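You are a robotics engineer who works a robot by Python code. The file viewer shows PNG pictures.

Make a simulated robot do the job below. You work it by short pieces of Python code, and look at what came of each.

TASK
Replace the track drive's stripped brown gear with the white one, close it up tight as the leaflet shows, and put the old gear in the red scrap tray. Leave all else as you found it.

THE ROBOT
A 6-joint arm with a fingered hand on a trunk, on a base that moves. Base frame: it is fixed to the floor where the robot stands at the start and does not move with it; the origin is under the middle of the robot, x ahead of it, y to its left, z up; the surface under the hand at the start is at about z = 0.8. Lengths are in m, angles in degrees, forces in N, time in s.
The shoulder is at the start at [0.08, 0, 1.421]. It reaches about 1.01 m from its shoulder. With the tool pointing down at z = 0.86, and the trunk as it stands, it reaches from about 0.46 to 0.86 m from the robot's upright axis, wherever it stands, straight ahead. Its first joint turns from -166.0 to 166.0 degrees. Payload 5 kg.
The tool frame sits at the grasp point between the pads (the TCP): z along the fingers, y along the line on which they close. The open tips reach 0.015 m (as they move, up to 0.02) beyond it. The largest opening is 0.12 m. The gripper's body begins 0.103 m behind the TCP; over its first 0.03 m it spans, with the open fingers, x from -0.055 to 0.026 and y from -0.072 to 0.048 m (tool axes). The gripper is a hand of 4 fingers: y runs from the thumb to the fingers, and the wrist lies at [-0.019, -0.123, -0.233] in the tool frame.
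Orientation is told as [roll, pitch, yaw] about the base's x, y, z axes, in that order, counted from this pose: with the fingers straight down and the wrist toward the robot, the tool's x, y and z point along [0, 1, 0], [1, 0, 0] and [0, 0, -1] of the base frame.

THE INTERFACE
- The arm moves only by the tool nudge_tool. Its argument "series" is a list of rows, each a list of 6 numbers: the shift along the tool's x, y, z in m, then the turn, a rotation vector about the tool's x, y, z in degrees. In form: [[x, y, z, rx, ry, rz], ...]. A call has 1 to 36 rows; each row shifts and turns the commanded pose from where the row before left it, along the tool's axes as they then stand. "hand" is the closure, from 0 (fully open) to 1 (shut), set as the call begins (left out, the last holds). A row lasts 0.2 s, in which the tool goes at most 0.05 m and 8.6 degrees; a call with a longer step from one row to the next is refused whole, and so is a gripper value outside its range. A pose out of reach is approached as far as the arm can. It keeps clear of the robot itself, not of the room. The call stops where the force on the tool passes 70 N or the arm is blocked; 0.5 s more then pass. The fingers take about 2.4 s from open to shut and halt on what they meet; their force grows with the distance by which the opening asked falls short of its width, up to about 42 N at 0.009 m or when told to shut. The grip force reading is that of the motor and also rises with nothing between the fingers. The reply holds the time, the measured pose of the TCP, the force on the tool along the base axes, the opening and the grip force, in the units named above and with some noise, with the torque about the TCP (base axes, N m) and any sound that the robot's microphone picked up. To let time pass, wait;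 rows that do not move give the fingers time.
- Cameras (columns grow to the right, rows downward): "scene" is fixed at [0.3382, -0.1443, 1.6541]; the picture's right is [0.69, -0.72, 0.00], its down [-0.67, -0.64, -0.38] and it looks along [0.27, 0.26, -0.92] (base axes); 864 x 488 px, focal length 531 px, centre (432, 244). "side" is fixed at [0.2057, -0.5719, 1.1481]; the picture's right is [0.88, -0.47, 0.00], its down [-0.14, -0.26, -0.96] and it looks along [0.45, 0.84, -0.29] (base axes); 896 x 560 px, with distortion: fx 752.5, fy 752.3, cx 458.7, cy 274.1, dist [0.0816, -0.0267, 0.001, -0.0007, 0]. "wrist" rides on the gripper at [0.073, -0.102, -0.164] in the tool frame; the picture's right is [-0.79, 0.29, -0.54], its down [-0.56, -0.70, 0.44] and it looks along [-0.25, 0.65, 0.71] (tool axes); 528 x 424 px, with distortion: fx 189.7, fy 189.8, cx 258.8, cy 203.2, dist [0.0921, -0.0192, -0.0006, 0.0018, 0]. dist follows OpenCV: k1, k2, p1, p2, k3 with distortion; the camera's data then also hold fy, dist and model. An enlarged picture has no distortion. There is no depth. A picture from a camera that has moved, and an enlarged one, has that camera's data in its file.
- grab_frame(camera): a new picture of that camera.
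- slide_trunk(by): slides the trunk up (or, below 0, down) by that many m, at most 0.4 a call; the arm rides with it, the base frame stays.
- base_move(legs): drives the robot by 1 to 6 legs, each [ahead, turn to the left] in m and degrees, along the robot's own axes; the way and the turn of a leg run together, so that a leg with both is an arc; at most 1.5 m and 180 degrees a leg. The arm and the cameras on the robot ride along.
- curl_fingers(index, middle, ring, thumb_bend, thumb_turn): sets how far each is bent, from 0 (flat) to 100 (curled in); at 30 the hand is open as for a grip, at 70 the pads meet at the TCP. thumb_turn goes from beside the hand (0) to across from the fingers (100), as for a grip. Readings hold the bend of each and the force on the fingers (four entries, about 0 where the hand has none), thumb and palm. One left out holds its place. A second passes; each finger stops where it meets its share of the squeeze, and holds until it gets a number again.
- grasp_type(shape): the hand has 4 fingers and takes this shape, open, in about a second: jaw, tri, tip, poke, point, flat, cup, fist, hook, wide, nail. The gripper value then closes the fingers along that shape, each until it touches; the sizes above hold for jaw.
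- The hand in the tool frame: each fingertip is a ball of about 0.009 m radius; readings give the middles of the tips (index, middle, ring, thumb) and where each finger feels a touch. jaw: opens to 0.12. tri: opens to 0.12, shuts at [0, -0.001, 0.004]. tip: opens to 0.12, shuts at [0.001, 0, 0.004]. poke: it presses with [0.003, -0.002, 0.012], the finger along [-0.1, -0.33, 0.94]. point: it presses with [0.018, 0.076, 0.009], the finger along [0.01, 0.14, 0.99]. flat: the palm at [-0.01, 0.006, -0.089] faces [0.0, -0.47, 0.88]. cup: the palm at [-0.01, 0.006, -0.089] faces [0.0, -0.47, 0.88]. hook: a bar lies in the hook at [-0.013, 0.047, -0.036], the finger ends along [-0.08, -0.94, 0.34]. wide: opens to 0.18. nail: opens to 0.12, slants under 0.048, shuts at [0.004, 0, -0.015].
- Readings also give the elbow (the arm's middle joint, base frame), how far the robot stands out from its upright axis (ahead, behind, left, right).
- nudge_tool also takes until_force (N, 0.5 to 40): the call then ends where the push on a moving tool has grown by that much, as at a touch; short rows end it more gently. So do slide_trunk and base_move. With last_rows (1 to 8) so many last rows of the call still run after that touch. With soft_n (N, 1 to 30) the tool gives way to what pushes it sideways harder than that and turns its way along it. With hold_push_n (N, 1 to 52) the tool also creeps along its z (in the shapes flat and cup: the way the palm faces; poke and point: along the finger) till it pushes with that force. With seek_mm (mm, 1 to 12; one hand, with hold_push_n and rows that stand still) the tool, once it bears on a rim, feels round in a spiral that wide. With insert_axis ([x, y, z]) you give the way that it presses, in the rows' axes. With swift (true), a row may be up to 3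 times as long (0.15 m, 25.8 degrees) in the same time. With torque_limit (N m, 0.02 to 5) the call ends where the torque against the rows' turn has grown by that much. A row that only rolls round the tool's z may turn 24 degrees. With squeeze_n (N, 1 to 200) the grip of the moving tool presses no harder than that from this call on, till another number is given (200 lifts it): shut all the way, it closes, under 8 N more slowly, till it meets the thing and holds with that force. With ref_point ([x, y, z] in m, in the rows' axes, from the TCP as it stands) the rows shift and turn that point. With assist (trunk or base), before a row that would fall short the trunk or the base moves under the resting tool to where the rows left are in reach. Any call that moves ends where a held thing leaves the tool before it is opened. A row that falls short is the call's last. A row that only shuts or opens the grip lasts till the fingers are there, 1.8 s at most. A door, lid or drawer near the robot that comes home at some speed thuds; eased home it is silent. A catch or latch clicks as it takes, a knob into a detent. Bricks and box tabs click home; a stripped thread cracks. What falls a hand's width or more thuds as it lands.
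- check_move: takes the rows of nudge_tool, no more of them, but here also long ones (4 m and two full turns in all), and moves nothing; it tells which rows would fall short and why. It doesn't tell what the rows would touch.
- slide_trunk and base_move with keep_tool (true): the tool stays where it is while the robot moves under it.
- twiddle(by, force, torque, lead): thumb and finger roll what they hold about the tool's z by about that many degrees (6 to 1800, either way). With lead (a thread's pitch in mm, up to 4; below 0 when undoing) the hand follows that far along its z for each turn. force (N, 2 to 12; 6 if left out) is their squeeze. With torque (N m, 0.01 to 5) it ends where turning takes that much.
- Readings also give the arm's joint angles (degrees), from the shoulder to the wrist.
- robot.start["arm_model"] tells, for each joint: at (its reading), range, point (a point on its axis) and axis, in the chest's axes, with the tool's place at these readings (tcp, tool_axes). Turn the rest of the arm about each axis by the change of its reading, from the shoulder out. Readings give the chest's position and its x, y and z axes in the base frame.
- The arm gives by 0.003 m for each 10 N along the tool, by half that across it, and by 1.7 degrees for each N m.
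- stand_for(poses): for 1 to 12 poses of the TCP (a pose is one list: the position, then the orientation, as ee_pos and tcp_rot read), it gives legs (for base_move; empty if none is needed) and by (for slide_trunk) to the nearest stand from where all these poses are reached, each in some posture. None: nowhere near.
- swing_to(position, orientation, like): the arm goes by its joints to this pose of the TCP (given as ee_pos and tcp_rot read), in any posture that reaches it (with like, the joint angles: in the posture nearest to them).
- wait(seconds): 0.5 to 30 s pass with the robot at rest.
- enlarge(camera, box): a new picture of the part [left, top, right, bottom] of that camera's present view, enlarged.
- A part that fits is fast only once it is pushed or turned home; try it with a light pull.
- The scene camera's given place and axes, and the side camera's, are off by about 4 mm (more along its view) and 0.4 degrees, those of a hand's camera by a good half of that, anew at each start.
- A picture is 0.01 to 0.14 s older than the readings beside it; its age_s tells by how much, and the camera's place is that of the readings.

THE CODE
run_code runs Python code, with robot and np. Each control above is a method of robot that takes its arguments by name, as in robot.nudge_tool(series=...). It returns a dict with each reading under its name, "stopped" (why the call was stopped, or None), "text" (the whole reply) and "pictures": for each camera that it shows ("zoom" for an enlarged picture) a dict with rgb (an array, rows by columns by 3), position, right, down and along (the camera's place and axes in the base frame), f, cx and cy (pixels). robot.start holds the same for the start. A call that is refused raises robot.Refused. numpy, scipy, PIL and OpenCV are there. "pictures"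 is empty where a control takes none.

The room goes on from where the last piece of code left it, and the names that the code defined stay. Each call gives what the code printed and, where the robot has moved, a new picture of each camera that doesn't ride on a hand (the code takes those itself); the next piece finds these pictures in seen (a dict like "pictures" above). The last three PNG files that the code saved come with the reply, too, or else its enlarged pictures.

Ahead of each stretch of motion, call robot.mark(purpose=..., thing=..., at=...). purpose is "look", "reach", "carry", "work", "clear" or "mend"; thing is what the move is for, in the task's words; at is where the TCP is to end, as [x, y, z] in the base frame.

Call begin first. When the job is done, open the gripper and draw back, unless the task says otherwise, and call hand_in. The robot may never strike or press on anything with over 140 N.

Request:
begin()

```text
The code runs in /workdir/runs/start0.
time_s: 0.0
ee_pos: [0.5111, 0.075, 0.9885]
tcp_rot: [0.1, 0.1, -0.1]
force: [0.6, 0.4, -0.3]
wrist_torque: [0.01, -0.01, 0.01]
gripper_width: 0.1198
finger_force: 0.1
shape: jaw
bend: [30.0, 30.0, 30.0, 30.0, 97.0]
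finger forces: [0.0, 0.0, 0.0, 0.1, 0.0, 0.0]
fingertips: [[0.0082, 0.0678, 0.0043], [-0.0137, 0.0694, 0.0058], [-0.0361, 0.069, -0.0007], [-0.0001, -0.0694, 0.0012]]
joint angles: [-10.1, 0.3, 0.0, 133.6, -6.1, -97.3, 7.3]
elbow: [0.1223, 0.0045, 1.0132]
trunk travel left (down, up): [-0.7, 0.14]
robot x, y, heading: [-0.0018, 0.005, -0.1]
stands out: [0.603, 0.296, 0.338, 0.338]
chest position: [0.0003, 0.0004, 1.4205]
chest axes: [[1.0, 0.0, -0.0001], [0.0, 1.0, 0.0], [0.0001, 0.0, 1.0]]
at 0 s; pictures: scene, side
```

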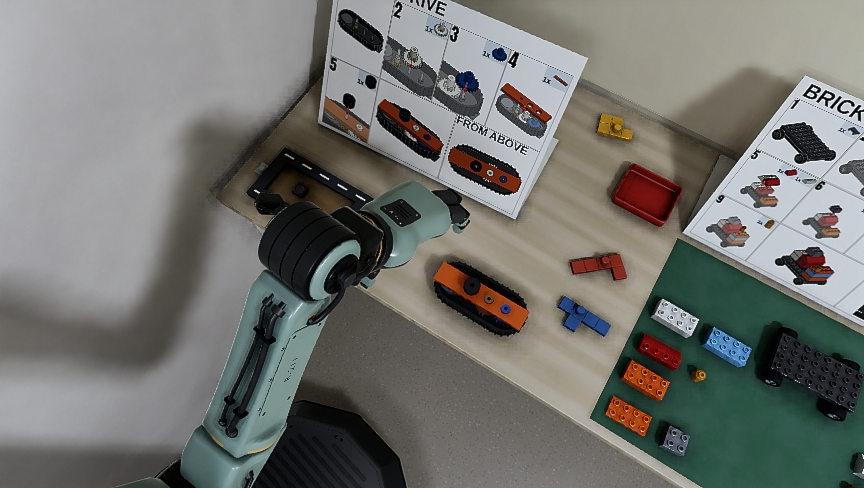

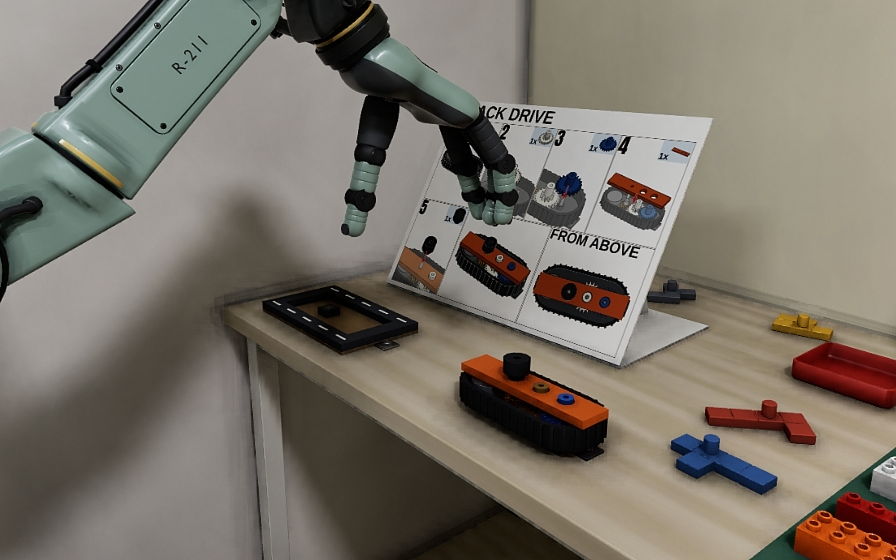

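```python
import numpy as np, cv2
from PIL import Image
print(robot.start.keys())
print(robot.start['arm_model'])
for k,v in robot.start['pictures'].items():
    print(k,{a:b for a,b in v.items() if a!='rgb'})
def sv(p,name):
    Image.fromarray(p['rgb']).save(name)
z=robot.enlarge(camera='scene',box=[310,0,600,225]); print(z['text']); sv(z['pictures']['zoom'],'a.png'); print(z['pictures']['zoom']['rgb'].shape)
z=robot.enlarge(camera='side',box=[380,90,730,370]); sv(z['pictures']['zoom'],'b.png')
z=robot.enlarge(camera='side',box=[440,335,630,475]); sv(z['pictures']['zoom'],'c.png')
```

```text
dict_keys(['stopped', 'text', 'time_s', 'ee_pos', 'tcp_rot', 'force', 'wrist_torque', 'gripper_width', 'finger_force', 'shape', 'bend', 'finger forces', 'fingertips', 'joint angles', 'elbow', 'trunk travel left (down, up)', 'robot x, y, heading', 'stands out', 'chest position', 'chest axes', 'pictures', 'arm_model'])
{'at': [-10.09, 0.35, 0.0, 133.55, -6.1, -97.29, 7.31], 'range': [[-164.0, 164.0], [-66.0, 124.0], [0.0, 0.0], [2.0, 147.0], [-164.0, 164.0], [-115.0, 115.0], [-172.0, 172.0]], 'point': [[0.0799, 0.0, 0.1051], [0.0799, 0.0, 0.0001], [0.0807, 0.0001, -0.1221], [0.1205, 0.0072, -0.4068], [0.2241, 0.0256, -0.3593], [0.388, 0.0548, -0.199], [0.4301, 0.0548, -0.2549]], 'axis': [[0.0001, 0.0, -1.0], [0.1752, -0.9845, 0.0], [0.0, 0.0, 0.0], [0.1752, -0.9845, 0.0], [0.7094, 0.1263, 0.6934], [0.1017, -0.9919, 0.0766], [0.6018, 0.0, -0.7986]], 'slides': [False, False, False, False, False, False, False], 'tcp': [0.5109, 0.0743, -0.432], 'tool_axes': [[0.0, 1.0, 0.0001], [1.0, 0.0, 0.0], [0.0, 0.0001, -1.0]]}
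scene {'position': array([ 0.3382, -0.1443,  1.6541]), 'right': array([ 0.6949, -0.7191,  0.    ]), 'down': array([-0.6651, -0.6427, -0.3803]), 'along': array([ 0.2734,  0.2642, -0.9249]), 'f': 531.0, 'cx': 432.0, 'cy': 244.0, 'age_s': 0.031}
wrist {'position': array([0.4101, 0.1481, 1.1542]), 'right': array([ 0.2894, -0.7886,  0.5425]), 'down': array([-0.6992, -0.5612, -0.4428]), 'along': array([ 0.6537, -0.2512, -0.7139]), 'f': 189.7, 'cx': 258.8, 'cy': 203.2, 'fy': 189.8, 'dist': array([ 0.0921, -0.0192, -0.0006,  0.0018,  0.    ]), 'model': 'radial', 'age_s': 0.02}
side {'position': array([ 0.2057, -0.5719,  1.1481]), 'right': array([ 0.8814, -0.4723,  0.    ]), 'down': array([-0.1384, -0.2583, -0.9561]), 'along': array([ 0.4516,  0.8427, -0.2931]), 'f': 752.5, 'cx': 458.7, 'cy': 274.1, 'fy': 752.3, 'dist': array([ 0.0816, -0.0267,  0.001 , -0.0007,  0.    ]), 'model': 'radial', 'age_s': 0.025}
2.17 times; it has an f, cx and cy of its own
(488, 864, 3)
at 0 s; pictures: a.png, b.png, c.png
```

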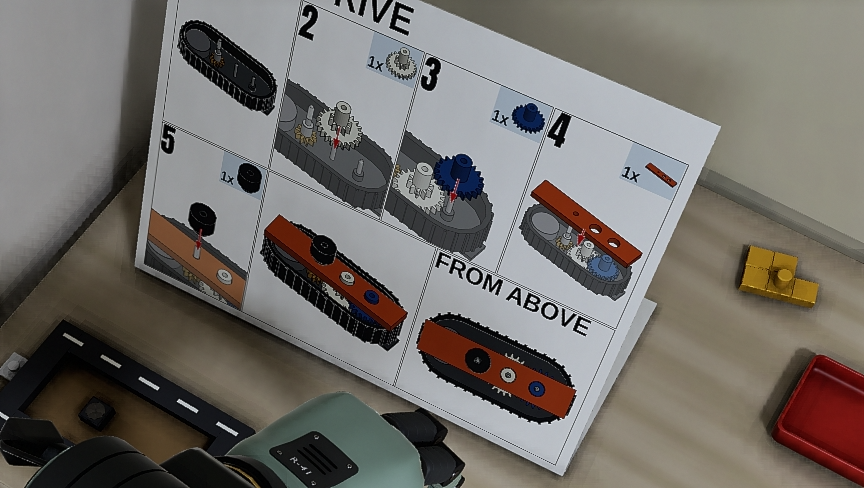

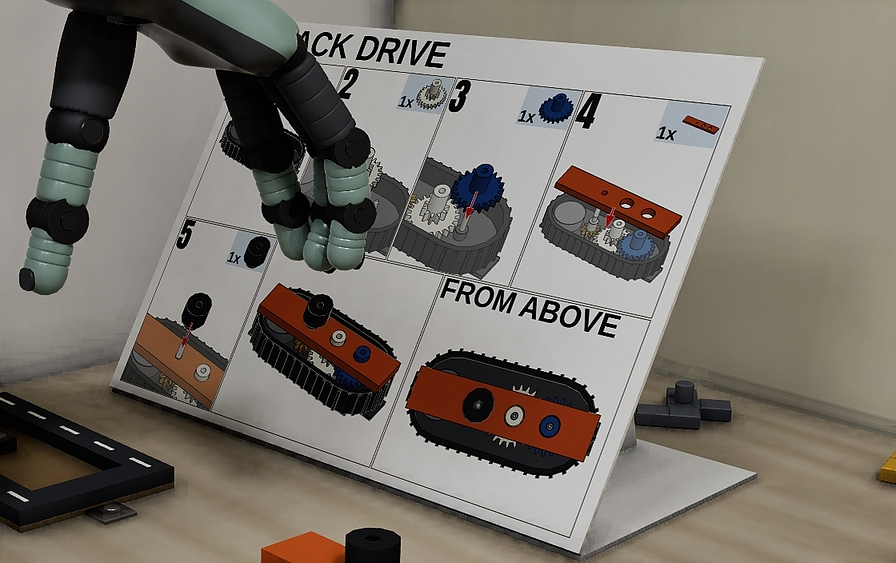

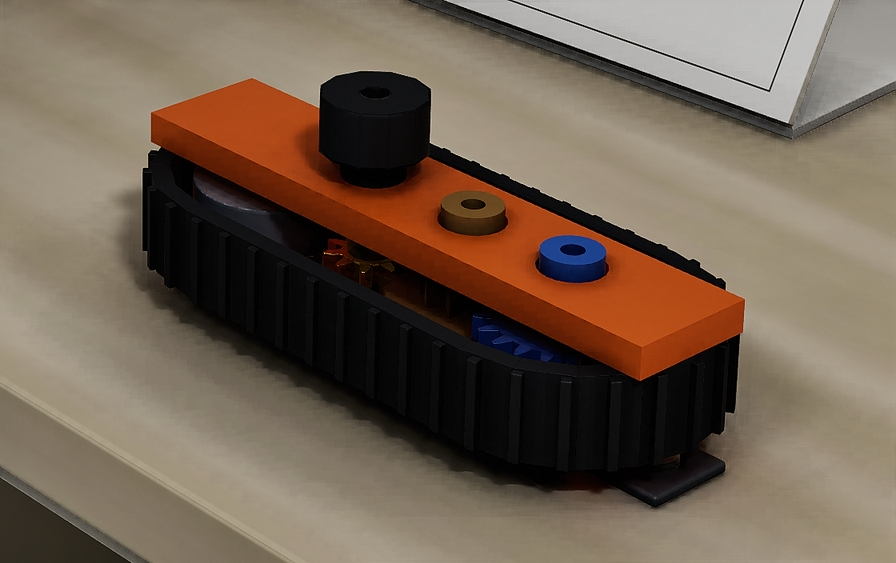

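```python
z=robot.enlarge(camera='scene',box=[410,240,555,345]); sv(z['pictures']['zoom'],'a.png'); zs=z['pictures']['zoom']
z=robot.enlarge(camera='side',box=[240,260,440,370]); sv(z['pictures']['zoom'],'b.png')
w=robot.grab_frame(camera='wrist'); 
Image.fromarray(w['pictures']['wrist']['rgb']).resize((1056,848),Image.LANCZOS).save('c.png')
```

```text
at 0 s; pictures: a.png, b.png, c.png
```

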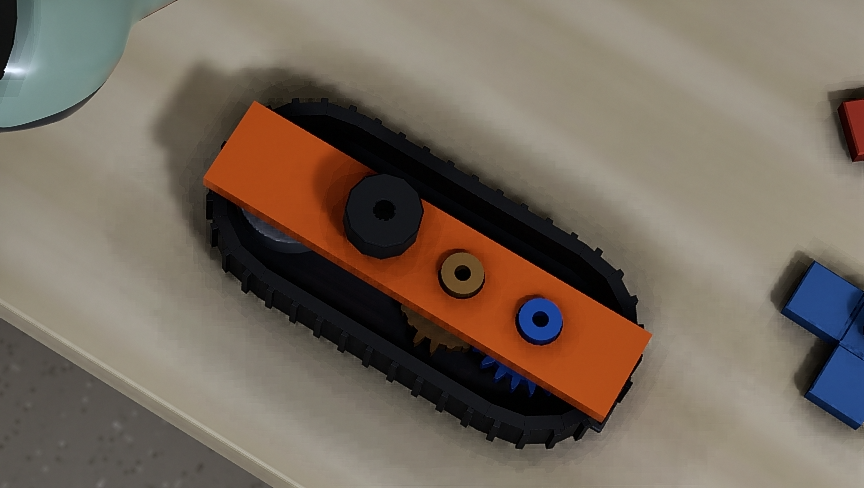

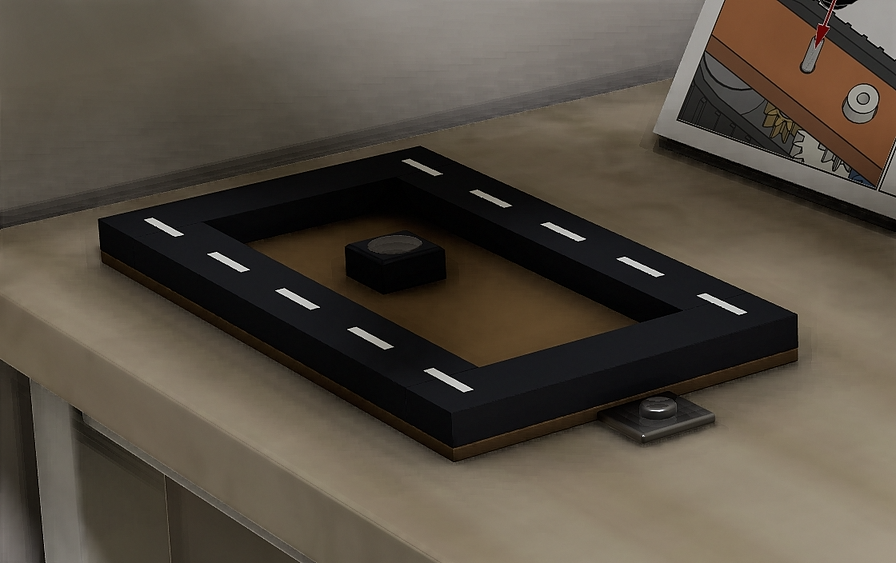

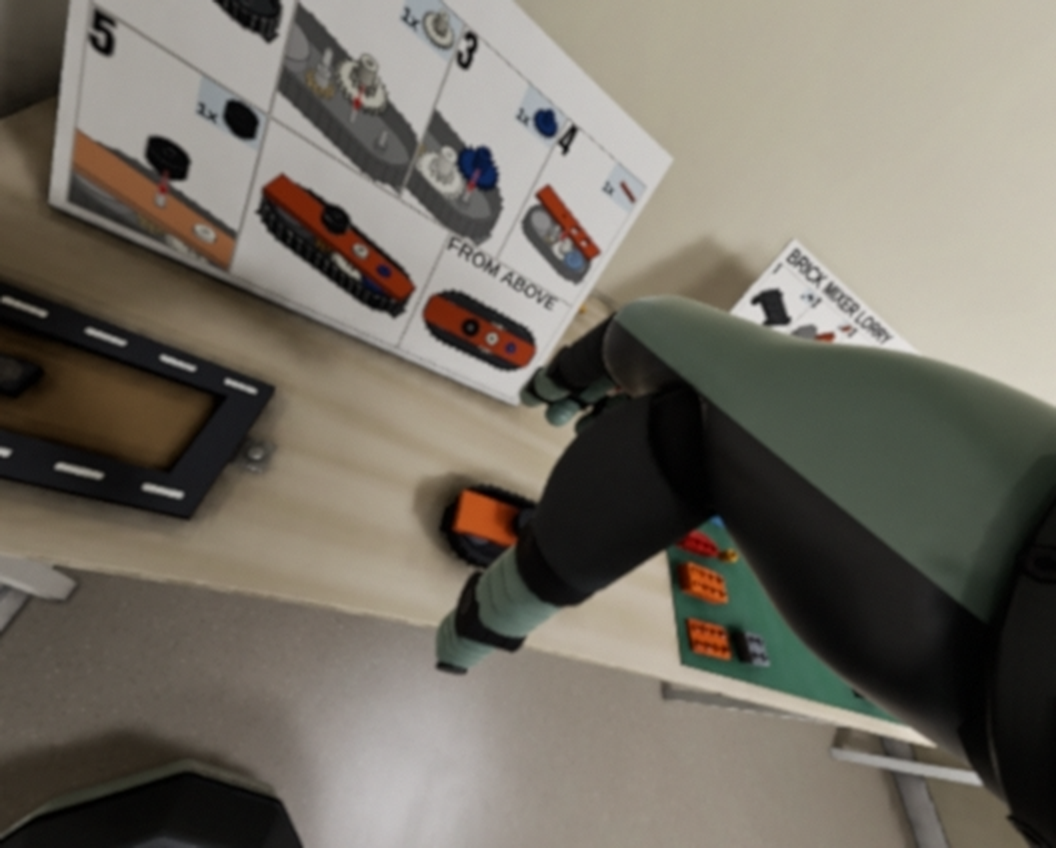

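```python
z=robot.enlarge(camera='scene',box=[690,380,864,488]); sv(z['pictures']['zoom'],'a.png')
z=robot.enlarge(camera='scene',box=[540,80,864,300]); sv(z['pictures']['zoom'],'b.png')
z=robot.enlarge(camera='scene',box=[560,270,864,488]); sv(z['pictures']['zoom'],'c.png')
```

```text
at 0 s; pictures: a.png, b.png, c.png
```

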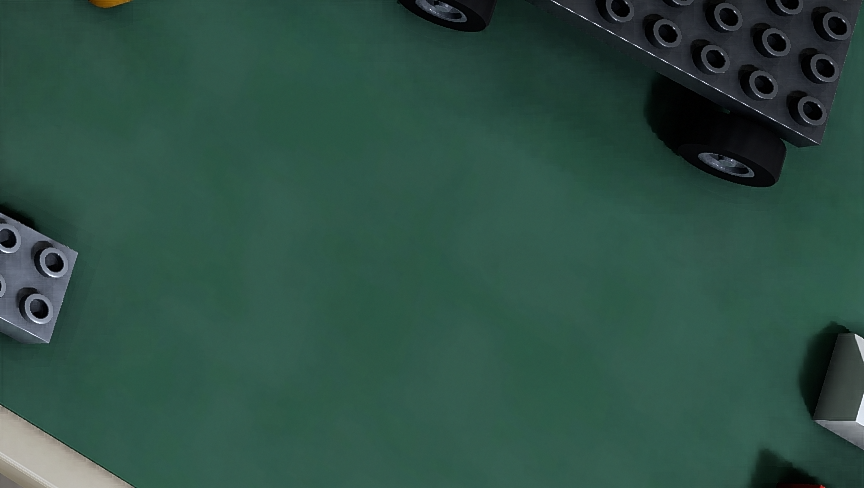

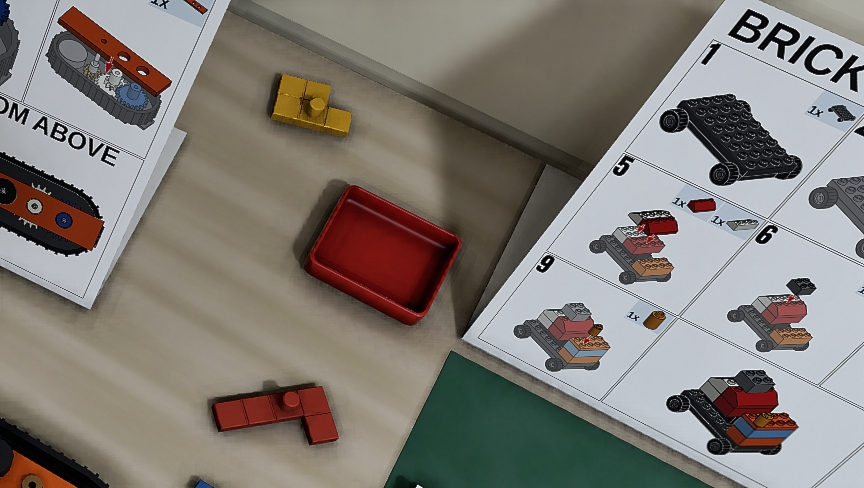

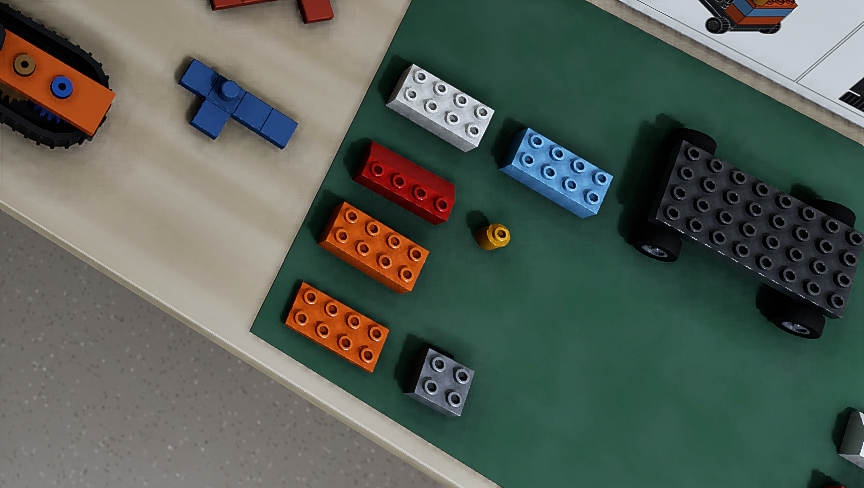

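```python
z=robot.enlarge(camera='side',box=[600,240,896,425]); sv(z['pictures']['zoom'],'a.png')
z=robot.enlarge(camera='scene',box=[200,60,440,260]); sv(z['pictures']['zoom'],'b.png')
z=robot.enlarge(camera='wrist',box=[300,220,528,400]); sv(z['pictures']['zoom'],'c.png')
```

```text
at 0 s; pictures: a.png, b.png, c.png
```

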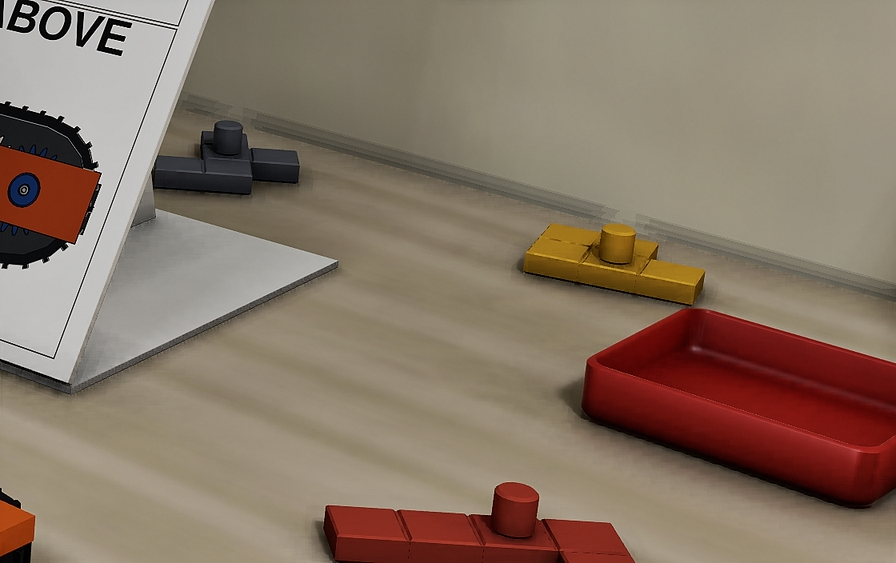

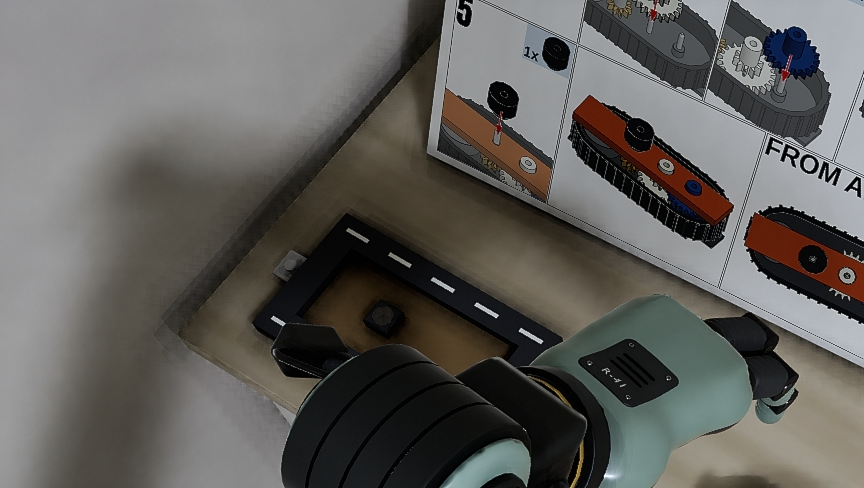

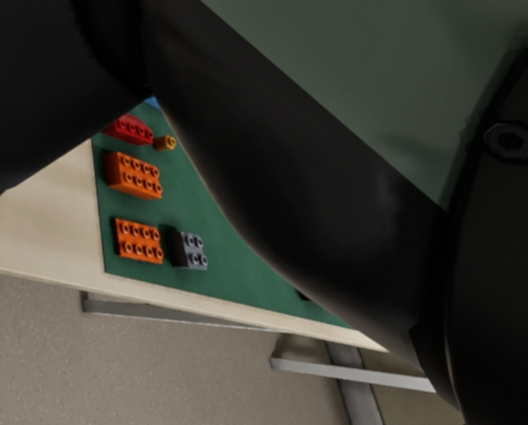

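```python
def proj(cam,P):
    P=np.atleast_2d(P)-np.asarray(cam['position'])
    x=P@np.asarray(cam['right']); y=P@np.asarray(cam['down']); zz=P@np.asarray(cam['along'])
    x=x/zz; y=y/zz
    d=cam.get('dist')
    if d is not None:
        k1,k2,p1,p2,k3=d; r2=x*x+y*y
        s=1+k1*r2+k2*r2*r2+k3*r2**3
        bad=r2>3.2
        x,y=x*s+2*p1*x*y+p2*(r2+2*x*x), y*s+p1*(r2+2*y*y)+2*p2*x*y
        x=np.where(bad,1e3,x)
    u=cam['f']*x+cam['cx']; v=cam.get('fy',cam['f'])*y+cam['cy']
    u=np.where(zz>0,u,-1e4)
    return np.stack([u,v],-1)
def ray(cam,uv):
    u,v=uv
    if cam.get('dist') is not None:
        K=np.array([[cam['f'],0,cam['cx']],[0,cam.get('fy',cam['f']),cam['cy']],[0,0,1]])
        x,y=cv2.undistortPoints(np.array([[[u,v]]],float),K,np.array(cam['dist'],float))[0,0]
    else:
        x=(u-cam['cx'])/cam['f']; y=(v-cam['cy'])/cam.get('fy',cam['f'])
    d=x*np.asarray(cam['right'])+y*np.asarray(cam['down'])+np.asarray(cam['along'])
    return np.asarray(cam['position'],float), d/np.linalg.norm(d)
def onz(cam,uv,z):
    o,d=ray(cam,uv); return o+d*(z-o[2])/d[2]
def tri(*pairs):
    A=np.zeros((3,3)); b=np.zeros(3); R=[]
    for c,uv in pairs:
        o,d=ray(c,uv); M=np.eye(3)-np.outer(d,d); A+=M; b+=M@o; R.append((o,M))
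    p=np.linalg.solve(A,b)
    return p,[round(float(np.linalg.norm(M@(p-o)))*1000,2) for o,M in R]
def ortho(cam,z,x0,x1,y0,y1,res):
    xs=np.arange(x1,x0,-res); ys=np.arange(y1,y0,-res)
    X,Y=np.meshgrid(xs,ys,indexing='ij')
    uv=proj(cam,np.stack([X.ravel(),Y.ravel(),np.full(X.size,z)],-1)).reshape(X.shape+(2,)).astype(np.float32)
    return cv2.remap(cam['rgb'],uv[...,0],uv[...,1],cv2.INTER_CUBIC)
S0=robot.start['pictures']
S0={k:robot.grab_frame(camera=k)['pictures'][k] for k in ['scene','side','wrist']}
for k,n in zip(['scene','side','wrist'],'abc'):
    im=ortho(S0[k],0.8,0.3,1.1,-0.8,0.6,0.00125)
    for x in np.arange(0.3,1.11,0.1):
        r=int((1.1-x)/0.00125); cv2.line(im,(0,r),(10,r),(255,0,0),1); cv2.putText(im,'%.1f'%x,(12,r+4),0,0.4,(255,0,0),1)
    for y in np.arange(-0.8,0.61,0.1):
        c=int((0.6-y)/0.00125); cv2.line(im,(c,0),(c,10),(255,0,0),1); cv2.putText(im,'%.1f'%y,(c-12,22),0,0.4,(255,0,0),1)
    Image.fromarray(im).save(n+'.png')
```

```text
at 0 s; pictures: a.png, b.png, c.png
```

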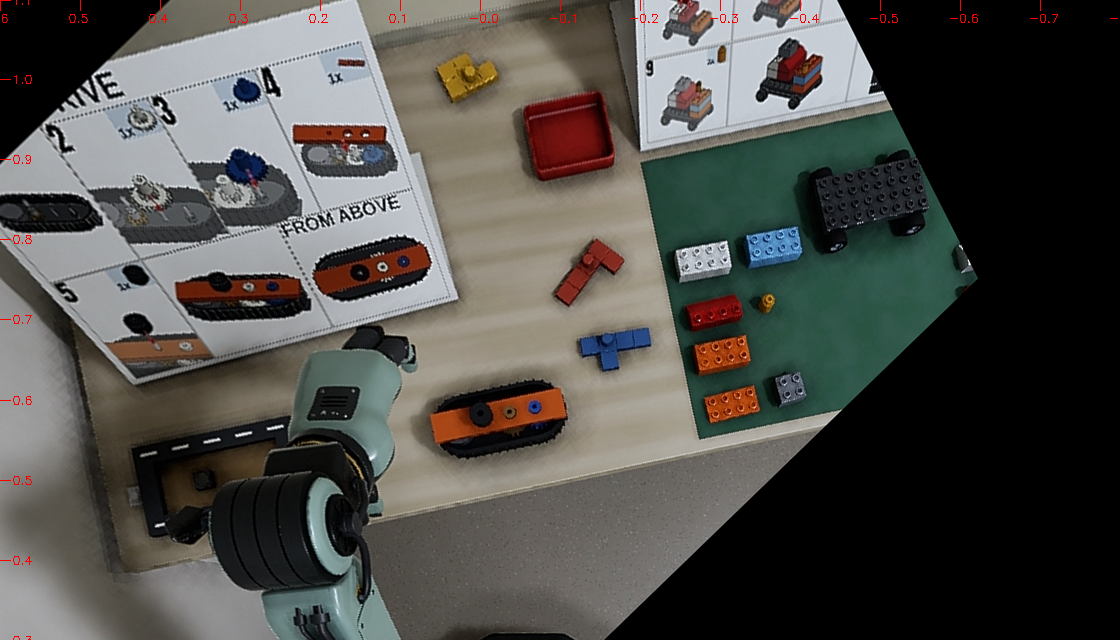

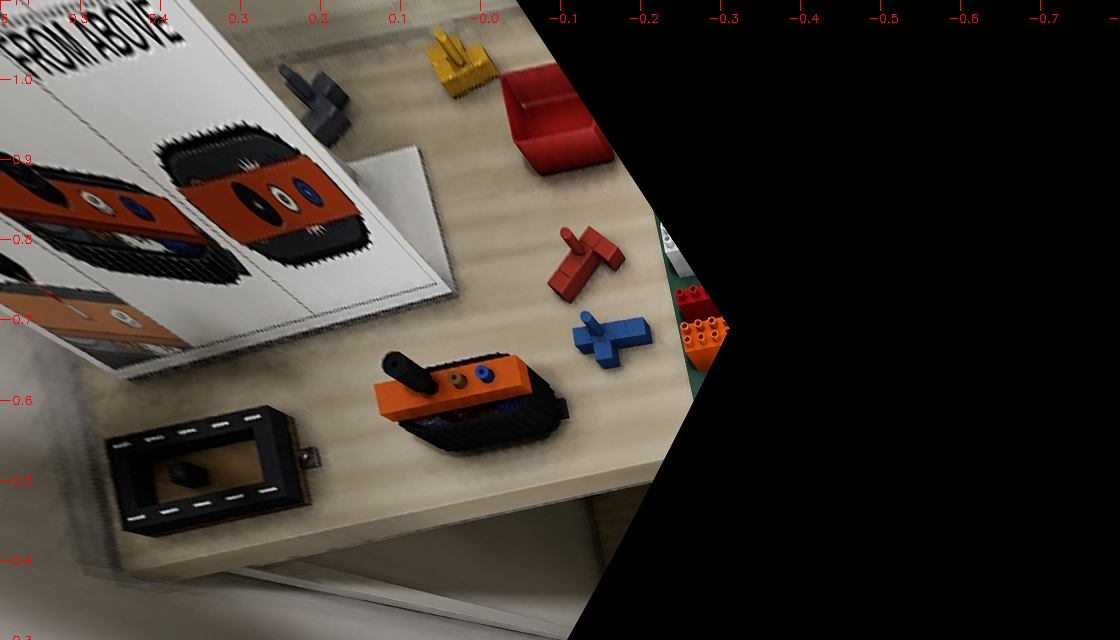

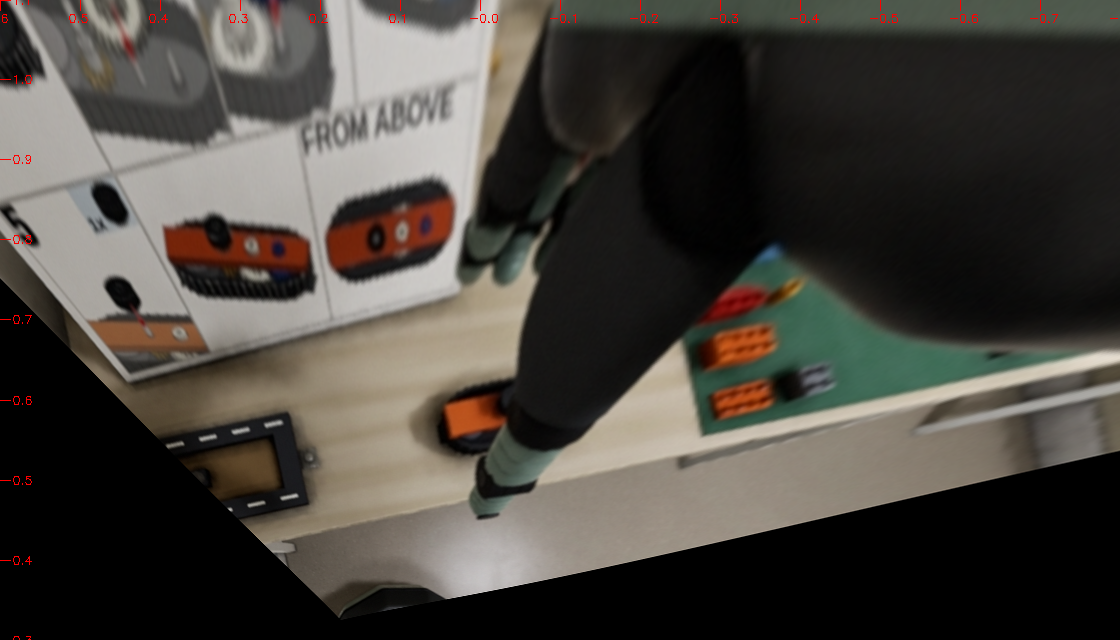

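```python
z=robot.enlarge(camera='scene',box=[315,50,415,145]); sv(z['pictures']['zoom'],'a.png')
z=robot.enlarge(camera='side',box=[385,195,535,305]); sv(z['pictures']['zoom'],'b.png')
z=robot.enlarge(camera='scene',box=[325,0,469,105]); sv(z['pictures']['zoom'],'c.png')
```

```text
at 0 s; pictures: a.png, b.png, c.png
```

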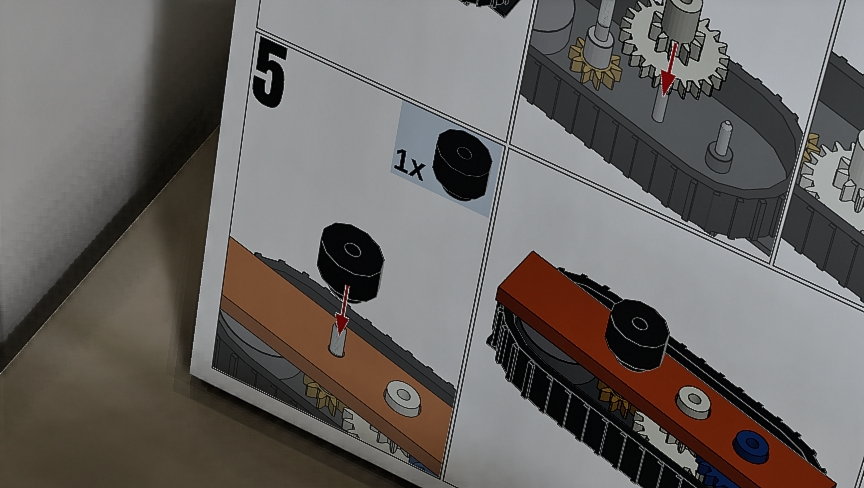

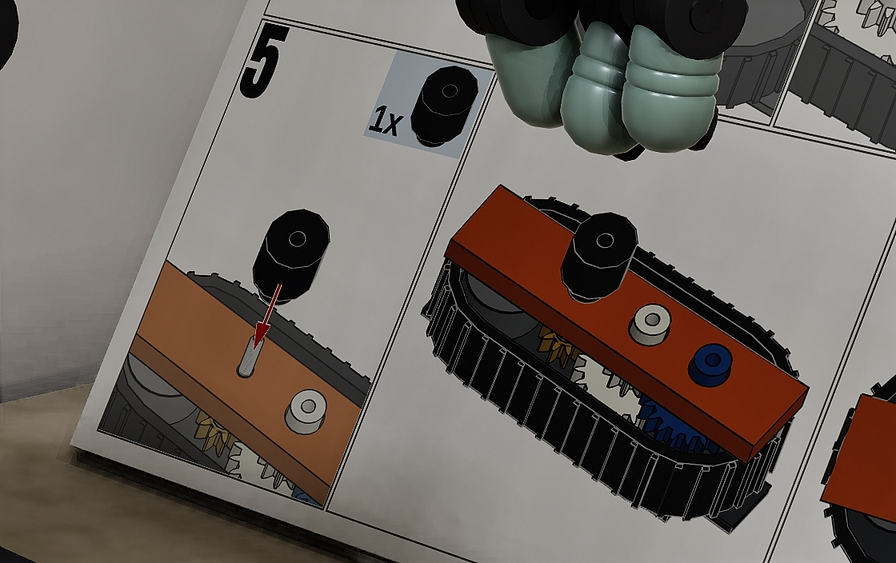

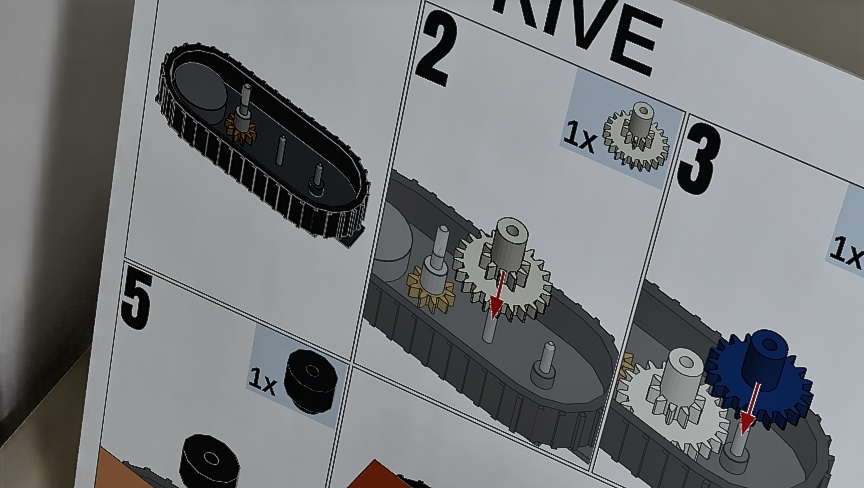

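```python
z=robot.enlarge(camera='side',box=[520,125,695,240]); sv(z['pictures']['zoom'],'a.png')
z=robot.enlarge(camera='scene',box=[378,15,522,125]); sv(z['pictures']['zoom'],'b.png')
z=robot.enlarge(camera='side',box=[510,240,660,340]); sv(z['pictures']['zoom'],'c.png')
```

```text
at 0 s; pictures: a.png, b.png, c.png
```

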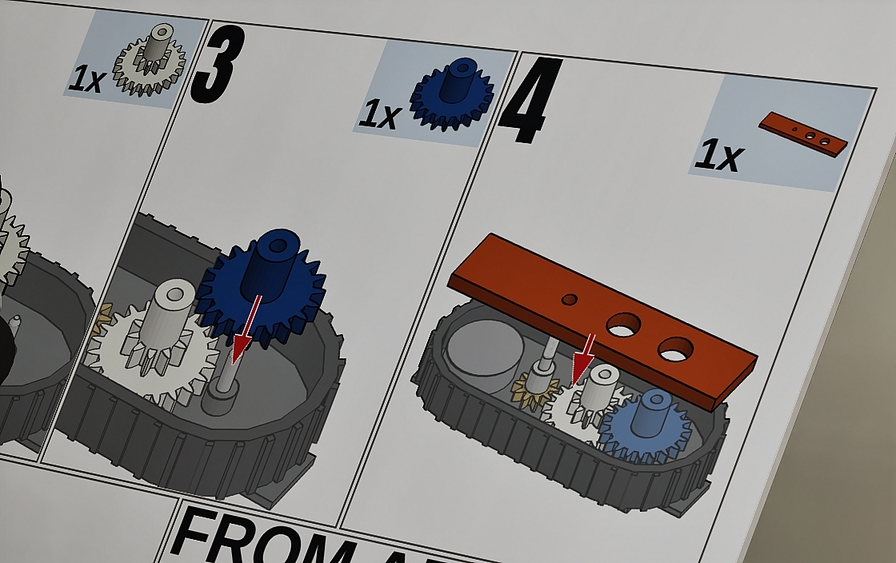

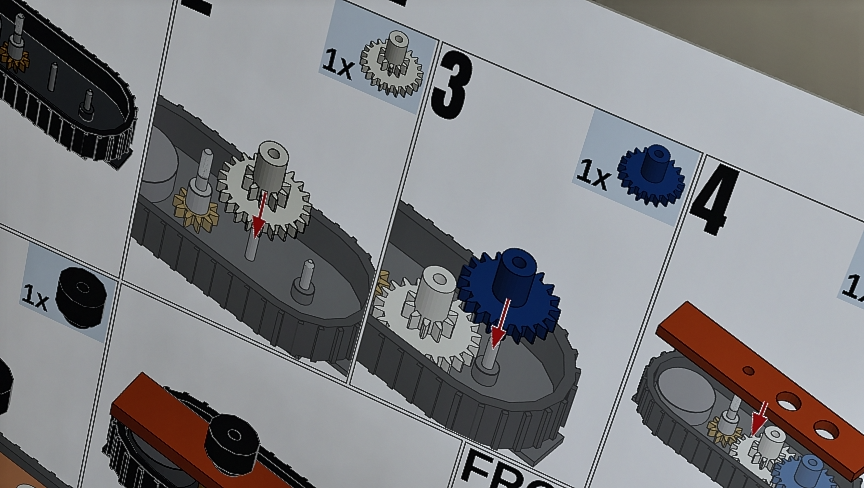

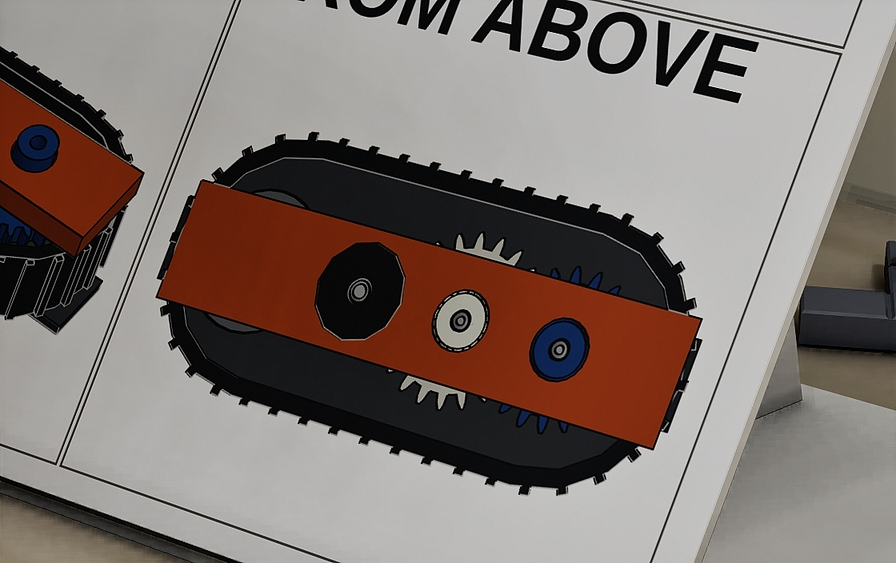

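```python
z=robot.enlarge(camera='wrist',box=[380,300,528,424]); sv(z['pictures']['zoom'],'a.png')
z=robot.enlarge(camera='wrist',box=[240,100,480,240]); sv(z['pictures']['zoom'],'b.png')
z=robot.enlarge(camera='side',box=[200,340,620,560]); 
im=z['pictures']['zoom']['rgb'].astype(float); Image.fromarray((255*(im/255)**0.55).astype(np.uint8)).save('c.png')
w=S0['wrist']
for uv in [(332,343),(395,358),(417,375),(490,390),(35,290),(470,365)]:
    print(uv,onz(w,uv,0.02).round(2),onz(w,uv,0.8).round(2))
```

```text
(332, 343) [ 0.78 -1.13  0.02] [ 0.53 -0.25  0.8 ]
(395, 358) [ 0.93 -1.83  0.02] [ 0.57 -0.47  0.8 ]
(417, 375) [ 0.91 -2.1   0.02] [ 0.57 -0.55  0.8 ]
(490, 390) [ 1.18 -3.42  0.02] [ 0.65 -0.97  0.8 ]
(35, 290) [0.44 0.43 0.02] [0.42 0.24 0.8 ]
(470, 365) [ 1.31 -3.15  0.02] [ 0.69 -0.88  0.8 ]
at 0 s; pictures: a.png, b.png, c.png
```

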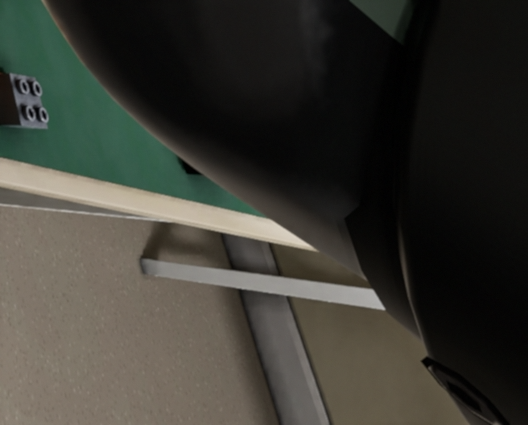

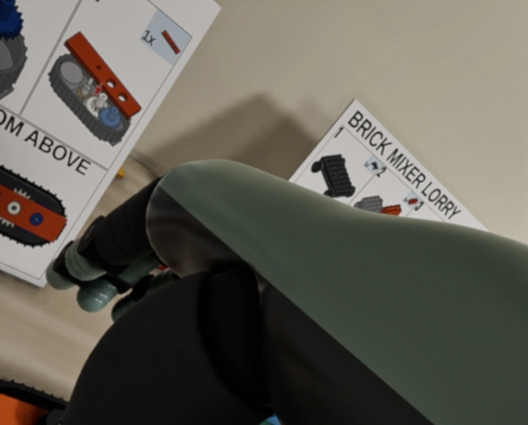

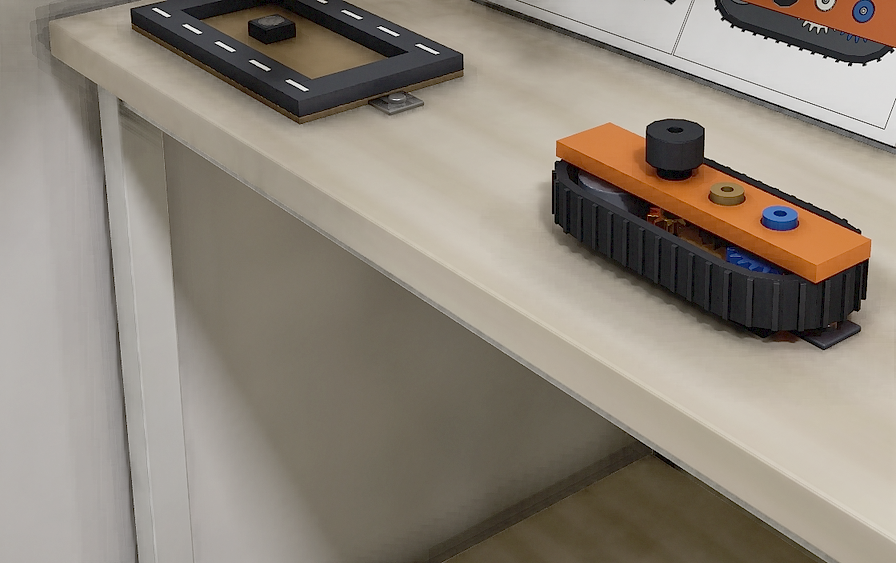

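```python
def zoom(camera,box,name=None,gamma=0.7,grid=False):
    p=robot.enlarge(camera=camera,box=[int(round(b)) for b in box])['pictures']['zoom']
    if name:
        im=(255*(p['rgb']/255.)**gamma).astype(np.uint8).copy()
        Image.fromarray(im).save(name)
    return p
zs0=zoom('scene',[410,255,554,336],'a.png')
zd0=zoom('side',[455,345,615,465],'b.png')
for p in (zs0,zd0): print({a:b for a,b in p.items() if a!='rgb'},p['rgb'].shape)
```

```text
{'position': array([ 0.3382, -0.1443,  1.6541]), 'right': array([ 0.6949, -0.7191,  0.    ]), 'down': array([-0.6651, -0.6427, -0.3803]), 'along': array([ 0.2734,  0.2642, -0.9249]), 'f': 3185.9, 'cx': 132.0, 'cy': -65.0, 'age_s': 0.031} (488, 864, 3)
{'position': array([ 0.2057, -0.5719,  1.1481]), 'right': array([ 0.8814, -0.4723,  0.    ]), 'down': array([-0.1384, -0.2583, -0.9561]), 'along': array([ 0.4516,  0.8427, -0.2931]), 'f': 3553.1, 'cx': 89.1, 'cy': -333.3, 'age_s': 0.025} (563, 896, 3)
at 0 s; pictures: a.png, b.png
```

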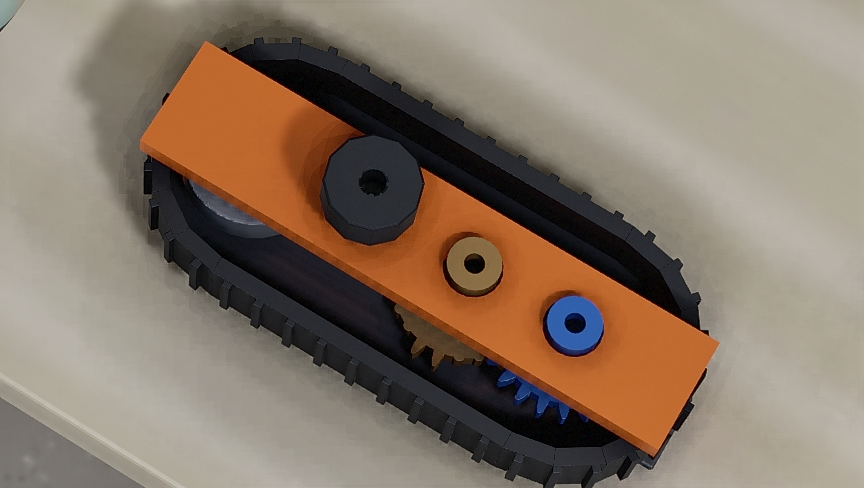

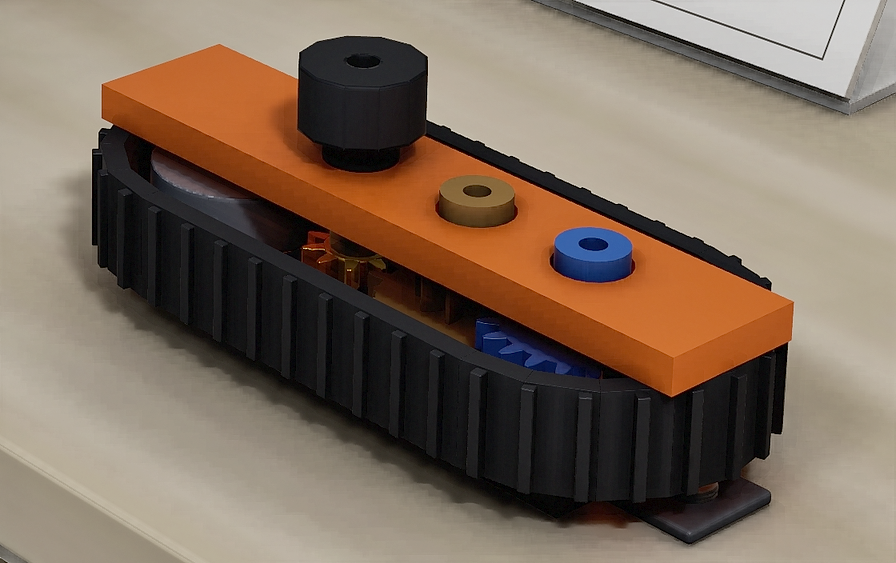

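```python
pts={'knob':((373,181),(363,61)),'brown':((474.5,263),(477,190.5)),'blue':((575,323),(593,244)),
 'c_farL':((206,41),(219,44)),'c_nearL':((140,141),(102,84)),'c_nearR':((655,447),(673,358)),'c_farR':((719,343),(793,302))}
T={}
for k,(a,b) in pts.items():
    p,e=tri((zs0,a),(zd0,b)); T[k]=p; print(k,p.round(4),e)
for a,b in [('knob','brown'),('brown','blue'),('c_farL','c_nearL'),('c_farR','c_nearR'),('c_nearL','c_nearR'),('c_farL','c_farR')]:
    d=T[b]-T[a]; print(a,b,np.linalg.norm(d[:2]).round(4),np.degrees(np.arctan2(d[1],d[0])).round(1))
def zat(cam,uv,xy):
    o,d=ray(cam,uv); t=((np.array(xy[:2])-o[:2])@d[:2])/(d[:2]@d[:2]); return (o+t*d)[2]
print('cover bottom',zat(zd0,(672,396),T['c_nearR']),zat(zd0,(673,358),T['c_nearR']))
print('knob dia',130/3553*((T['knob']-zd0['position'])@zd0['along']),'hub dia',77/3553*((T['brown']-zd0['position'])@zd0['along']),'hole',29/3553*((T['brown']-zd0['position'])@zd0['along']))
# table height from tray corner/leaflet corner
print(tri((S0['scene'],(515,219)),(S0['side'],(621,367))))
```

```text
knob [ 0.5676 -0.0116  0.8606] [1.16, 1.16]
brown [ 0.5744 -0.0434  0.8436] [1.22, 1.22]
blue [ 0.5806 -0.0732  0.8435] [1.34, 1.34]
c_farL [0.5713 0.0517 0.8398] [0.89, 0.89]
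c_nearL [0.5382 0.0447 0.8398] [0.97, 0.97]
c_nearR [ 0.5718 -0.1097  0.8385] [1.71, 1.71]
c_farR [ 0.6043 -0.1038  0.8393] [1.56, 1.56]
knob brown 0.0325 -77.9
brown blue 0.0305 -78.2
c_farL c_nearL 0.0339 -168.0
c_farR c_nearR 0.033 -169.6
c_nearL c_nearR 0.158 -77.7
c_farL c_farR 0.159 -78.0
cover bottom 0.8313288906076128 0.8390111931242515
knob dia 0.0263391959151953 hub dia 0.015195204134071215 hole 0.005722869089455392
(array([0.7281972 , 0.02554344, 0.80258465]), [2.14, 2.14])
at 0 s; pictures: none, as the robot has not moved
```

```python
from scipy.spatial.transform import Rotation as Rot
R0=np.array([[0,1,0],[1,0,0],[0,0,-1.]]).T
def Rof(rpy): return Rot.from_euler('xyz',rpy,degrees=True).as_matrix()@R0
def tips(r): 
    return np.array(r['ee_pos'])+np.array(r['fingertips'])@Rof(r['tcp_rot']).T
def overlay(cam,P,rad=0.009,name='a.png',gamma=0.7,extra=None):
    im=(255*(cam['rgb']/255.)**gamma).astype(np.uint8).copy()
    for p in np.atleast_2d(P):
        uv=proj(cam,p)[0]; zz=(p-cam['position'])@cam['along']
        cv2.circle(im,(int(round(uv[0]*8)),int(round(uv[1]*8))),int(8*rad*cam['f']/zz),(255,0,0),1,cv2.LINE_AA,3)
        cv2.drawMarker(im,(int(round(uv[0])),int(round(uv[1]))),(255,0,0),0,6,1)
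    Image.fromarray(im).save(name)
r=robot.start
P=tips(r); print(P)
p=zoom('side',[330,150,530,270]); overlay(p,P,name='a.png')
p=zoom('scene',[345,180,489,300]); overlay(p,P,name='b.png')
p=zoom('wrist',[190,170,350,350]); overlay(p,P,name='c.png')
```

```text
[[0.57890664 0.08308916 0.98409599]
 [0.58046573 0.06118906 0.98255498]
 [0.58003789 0.03877846 0.98901656]
 [0.44169795 0.07502322 0.98742095]]
at 0 s; pictures: a.png, b.png, c.png
```

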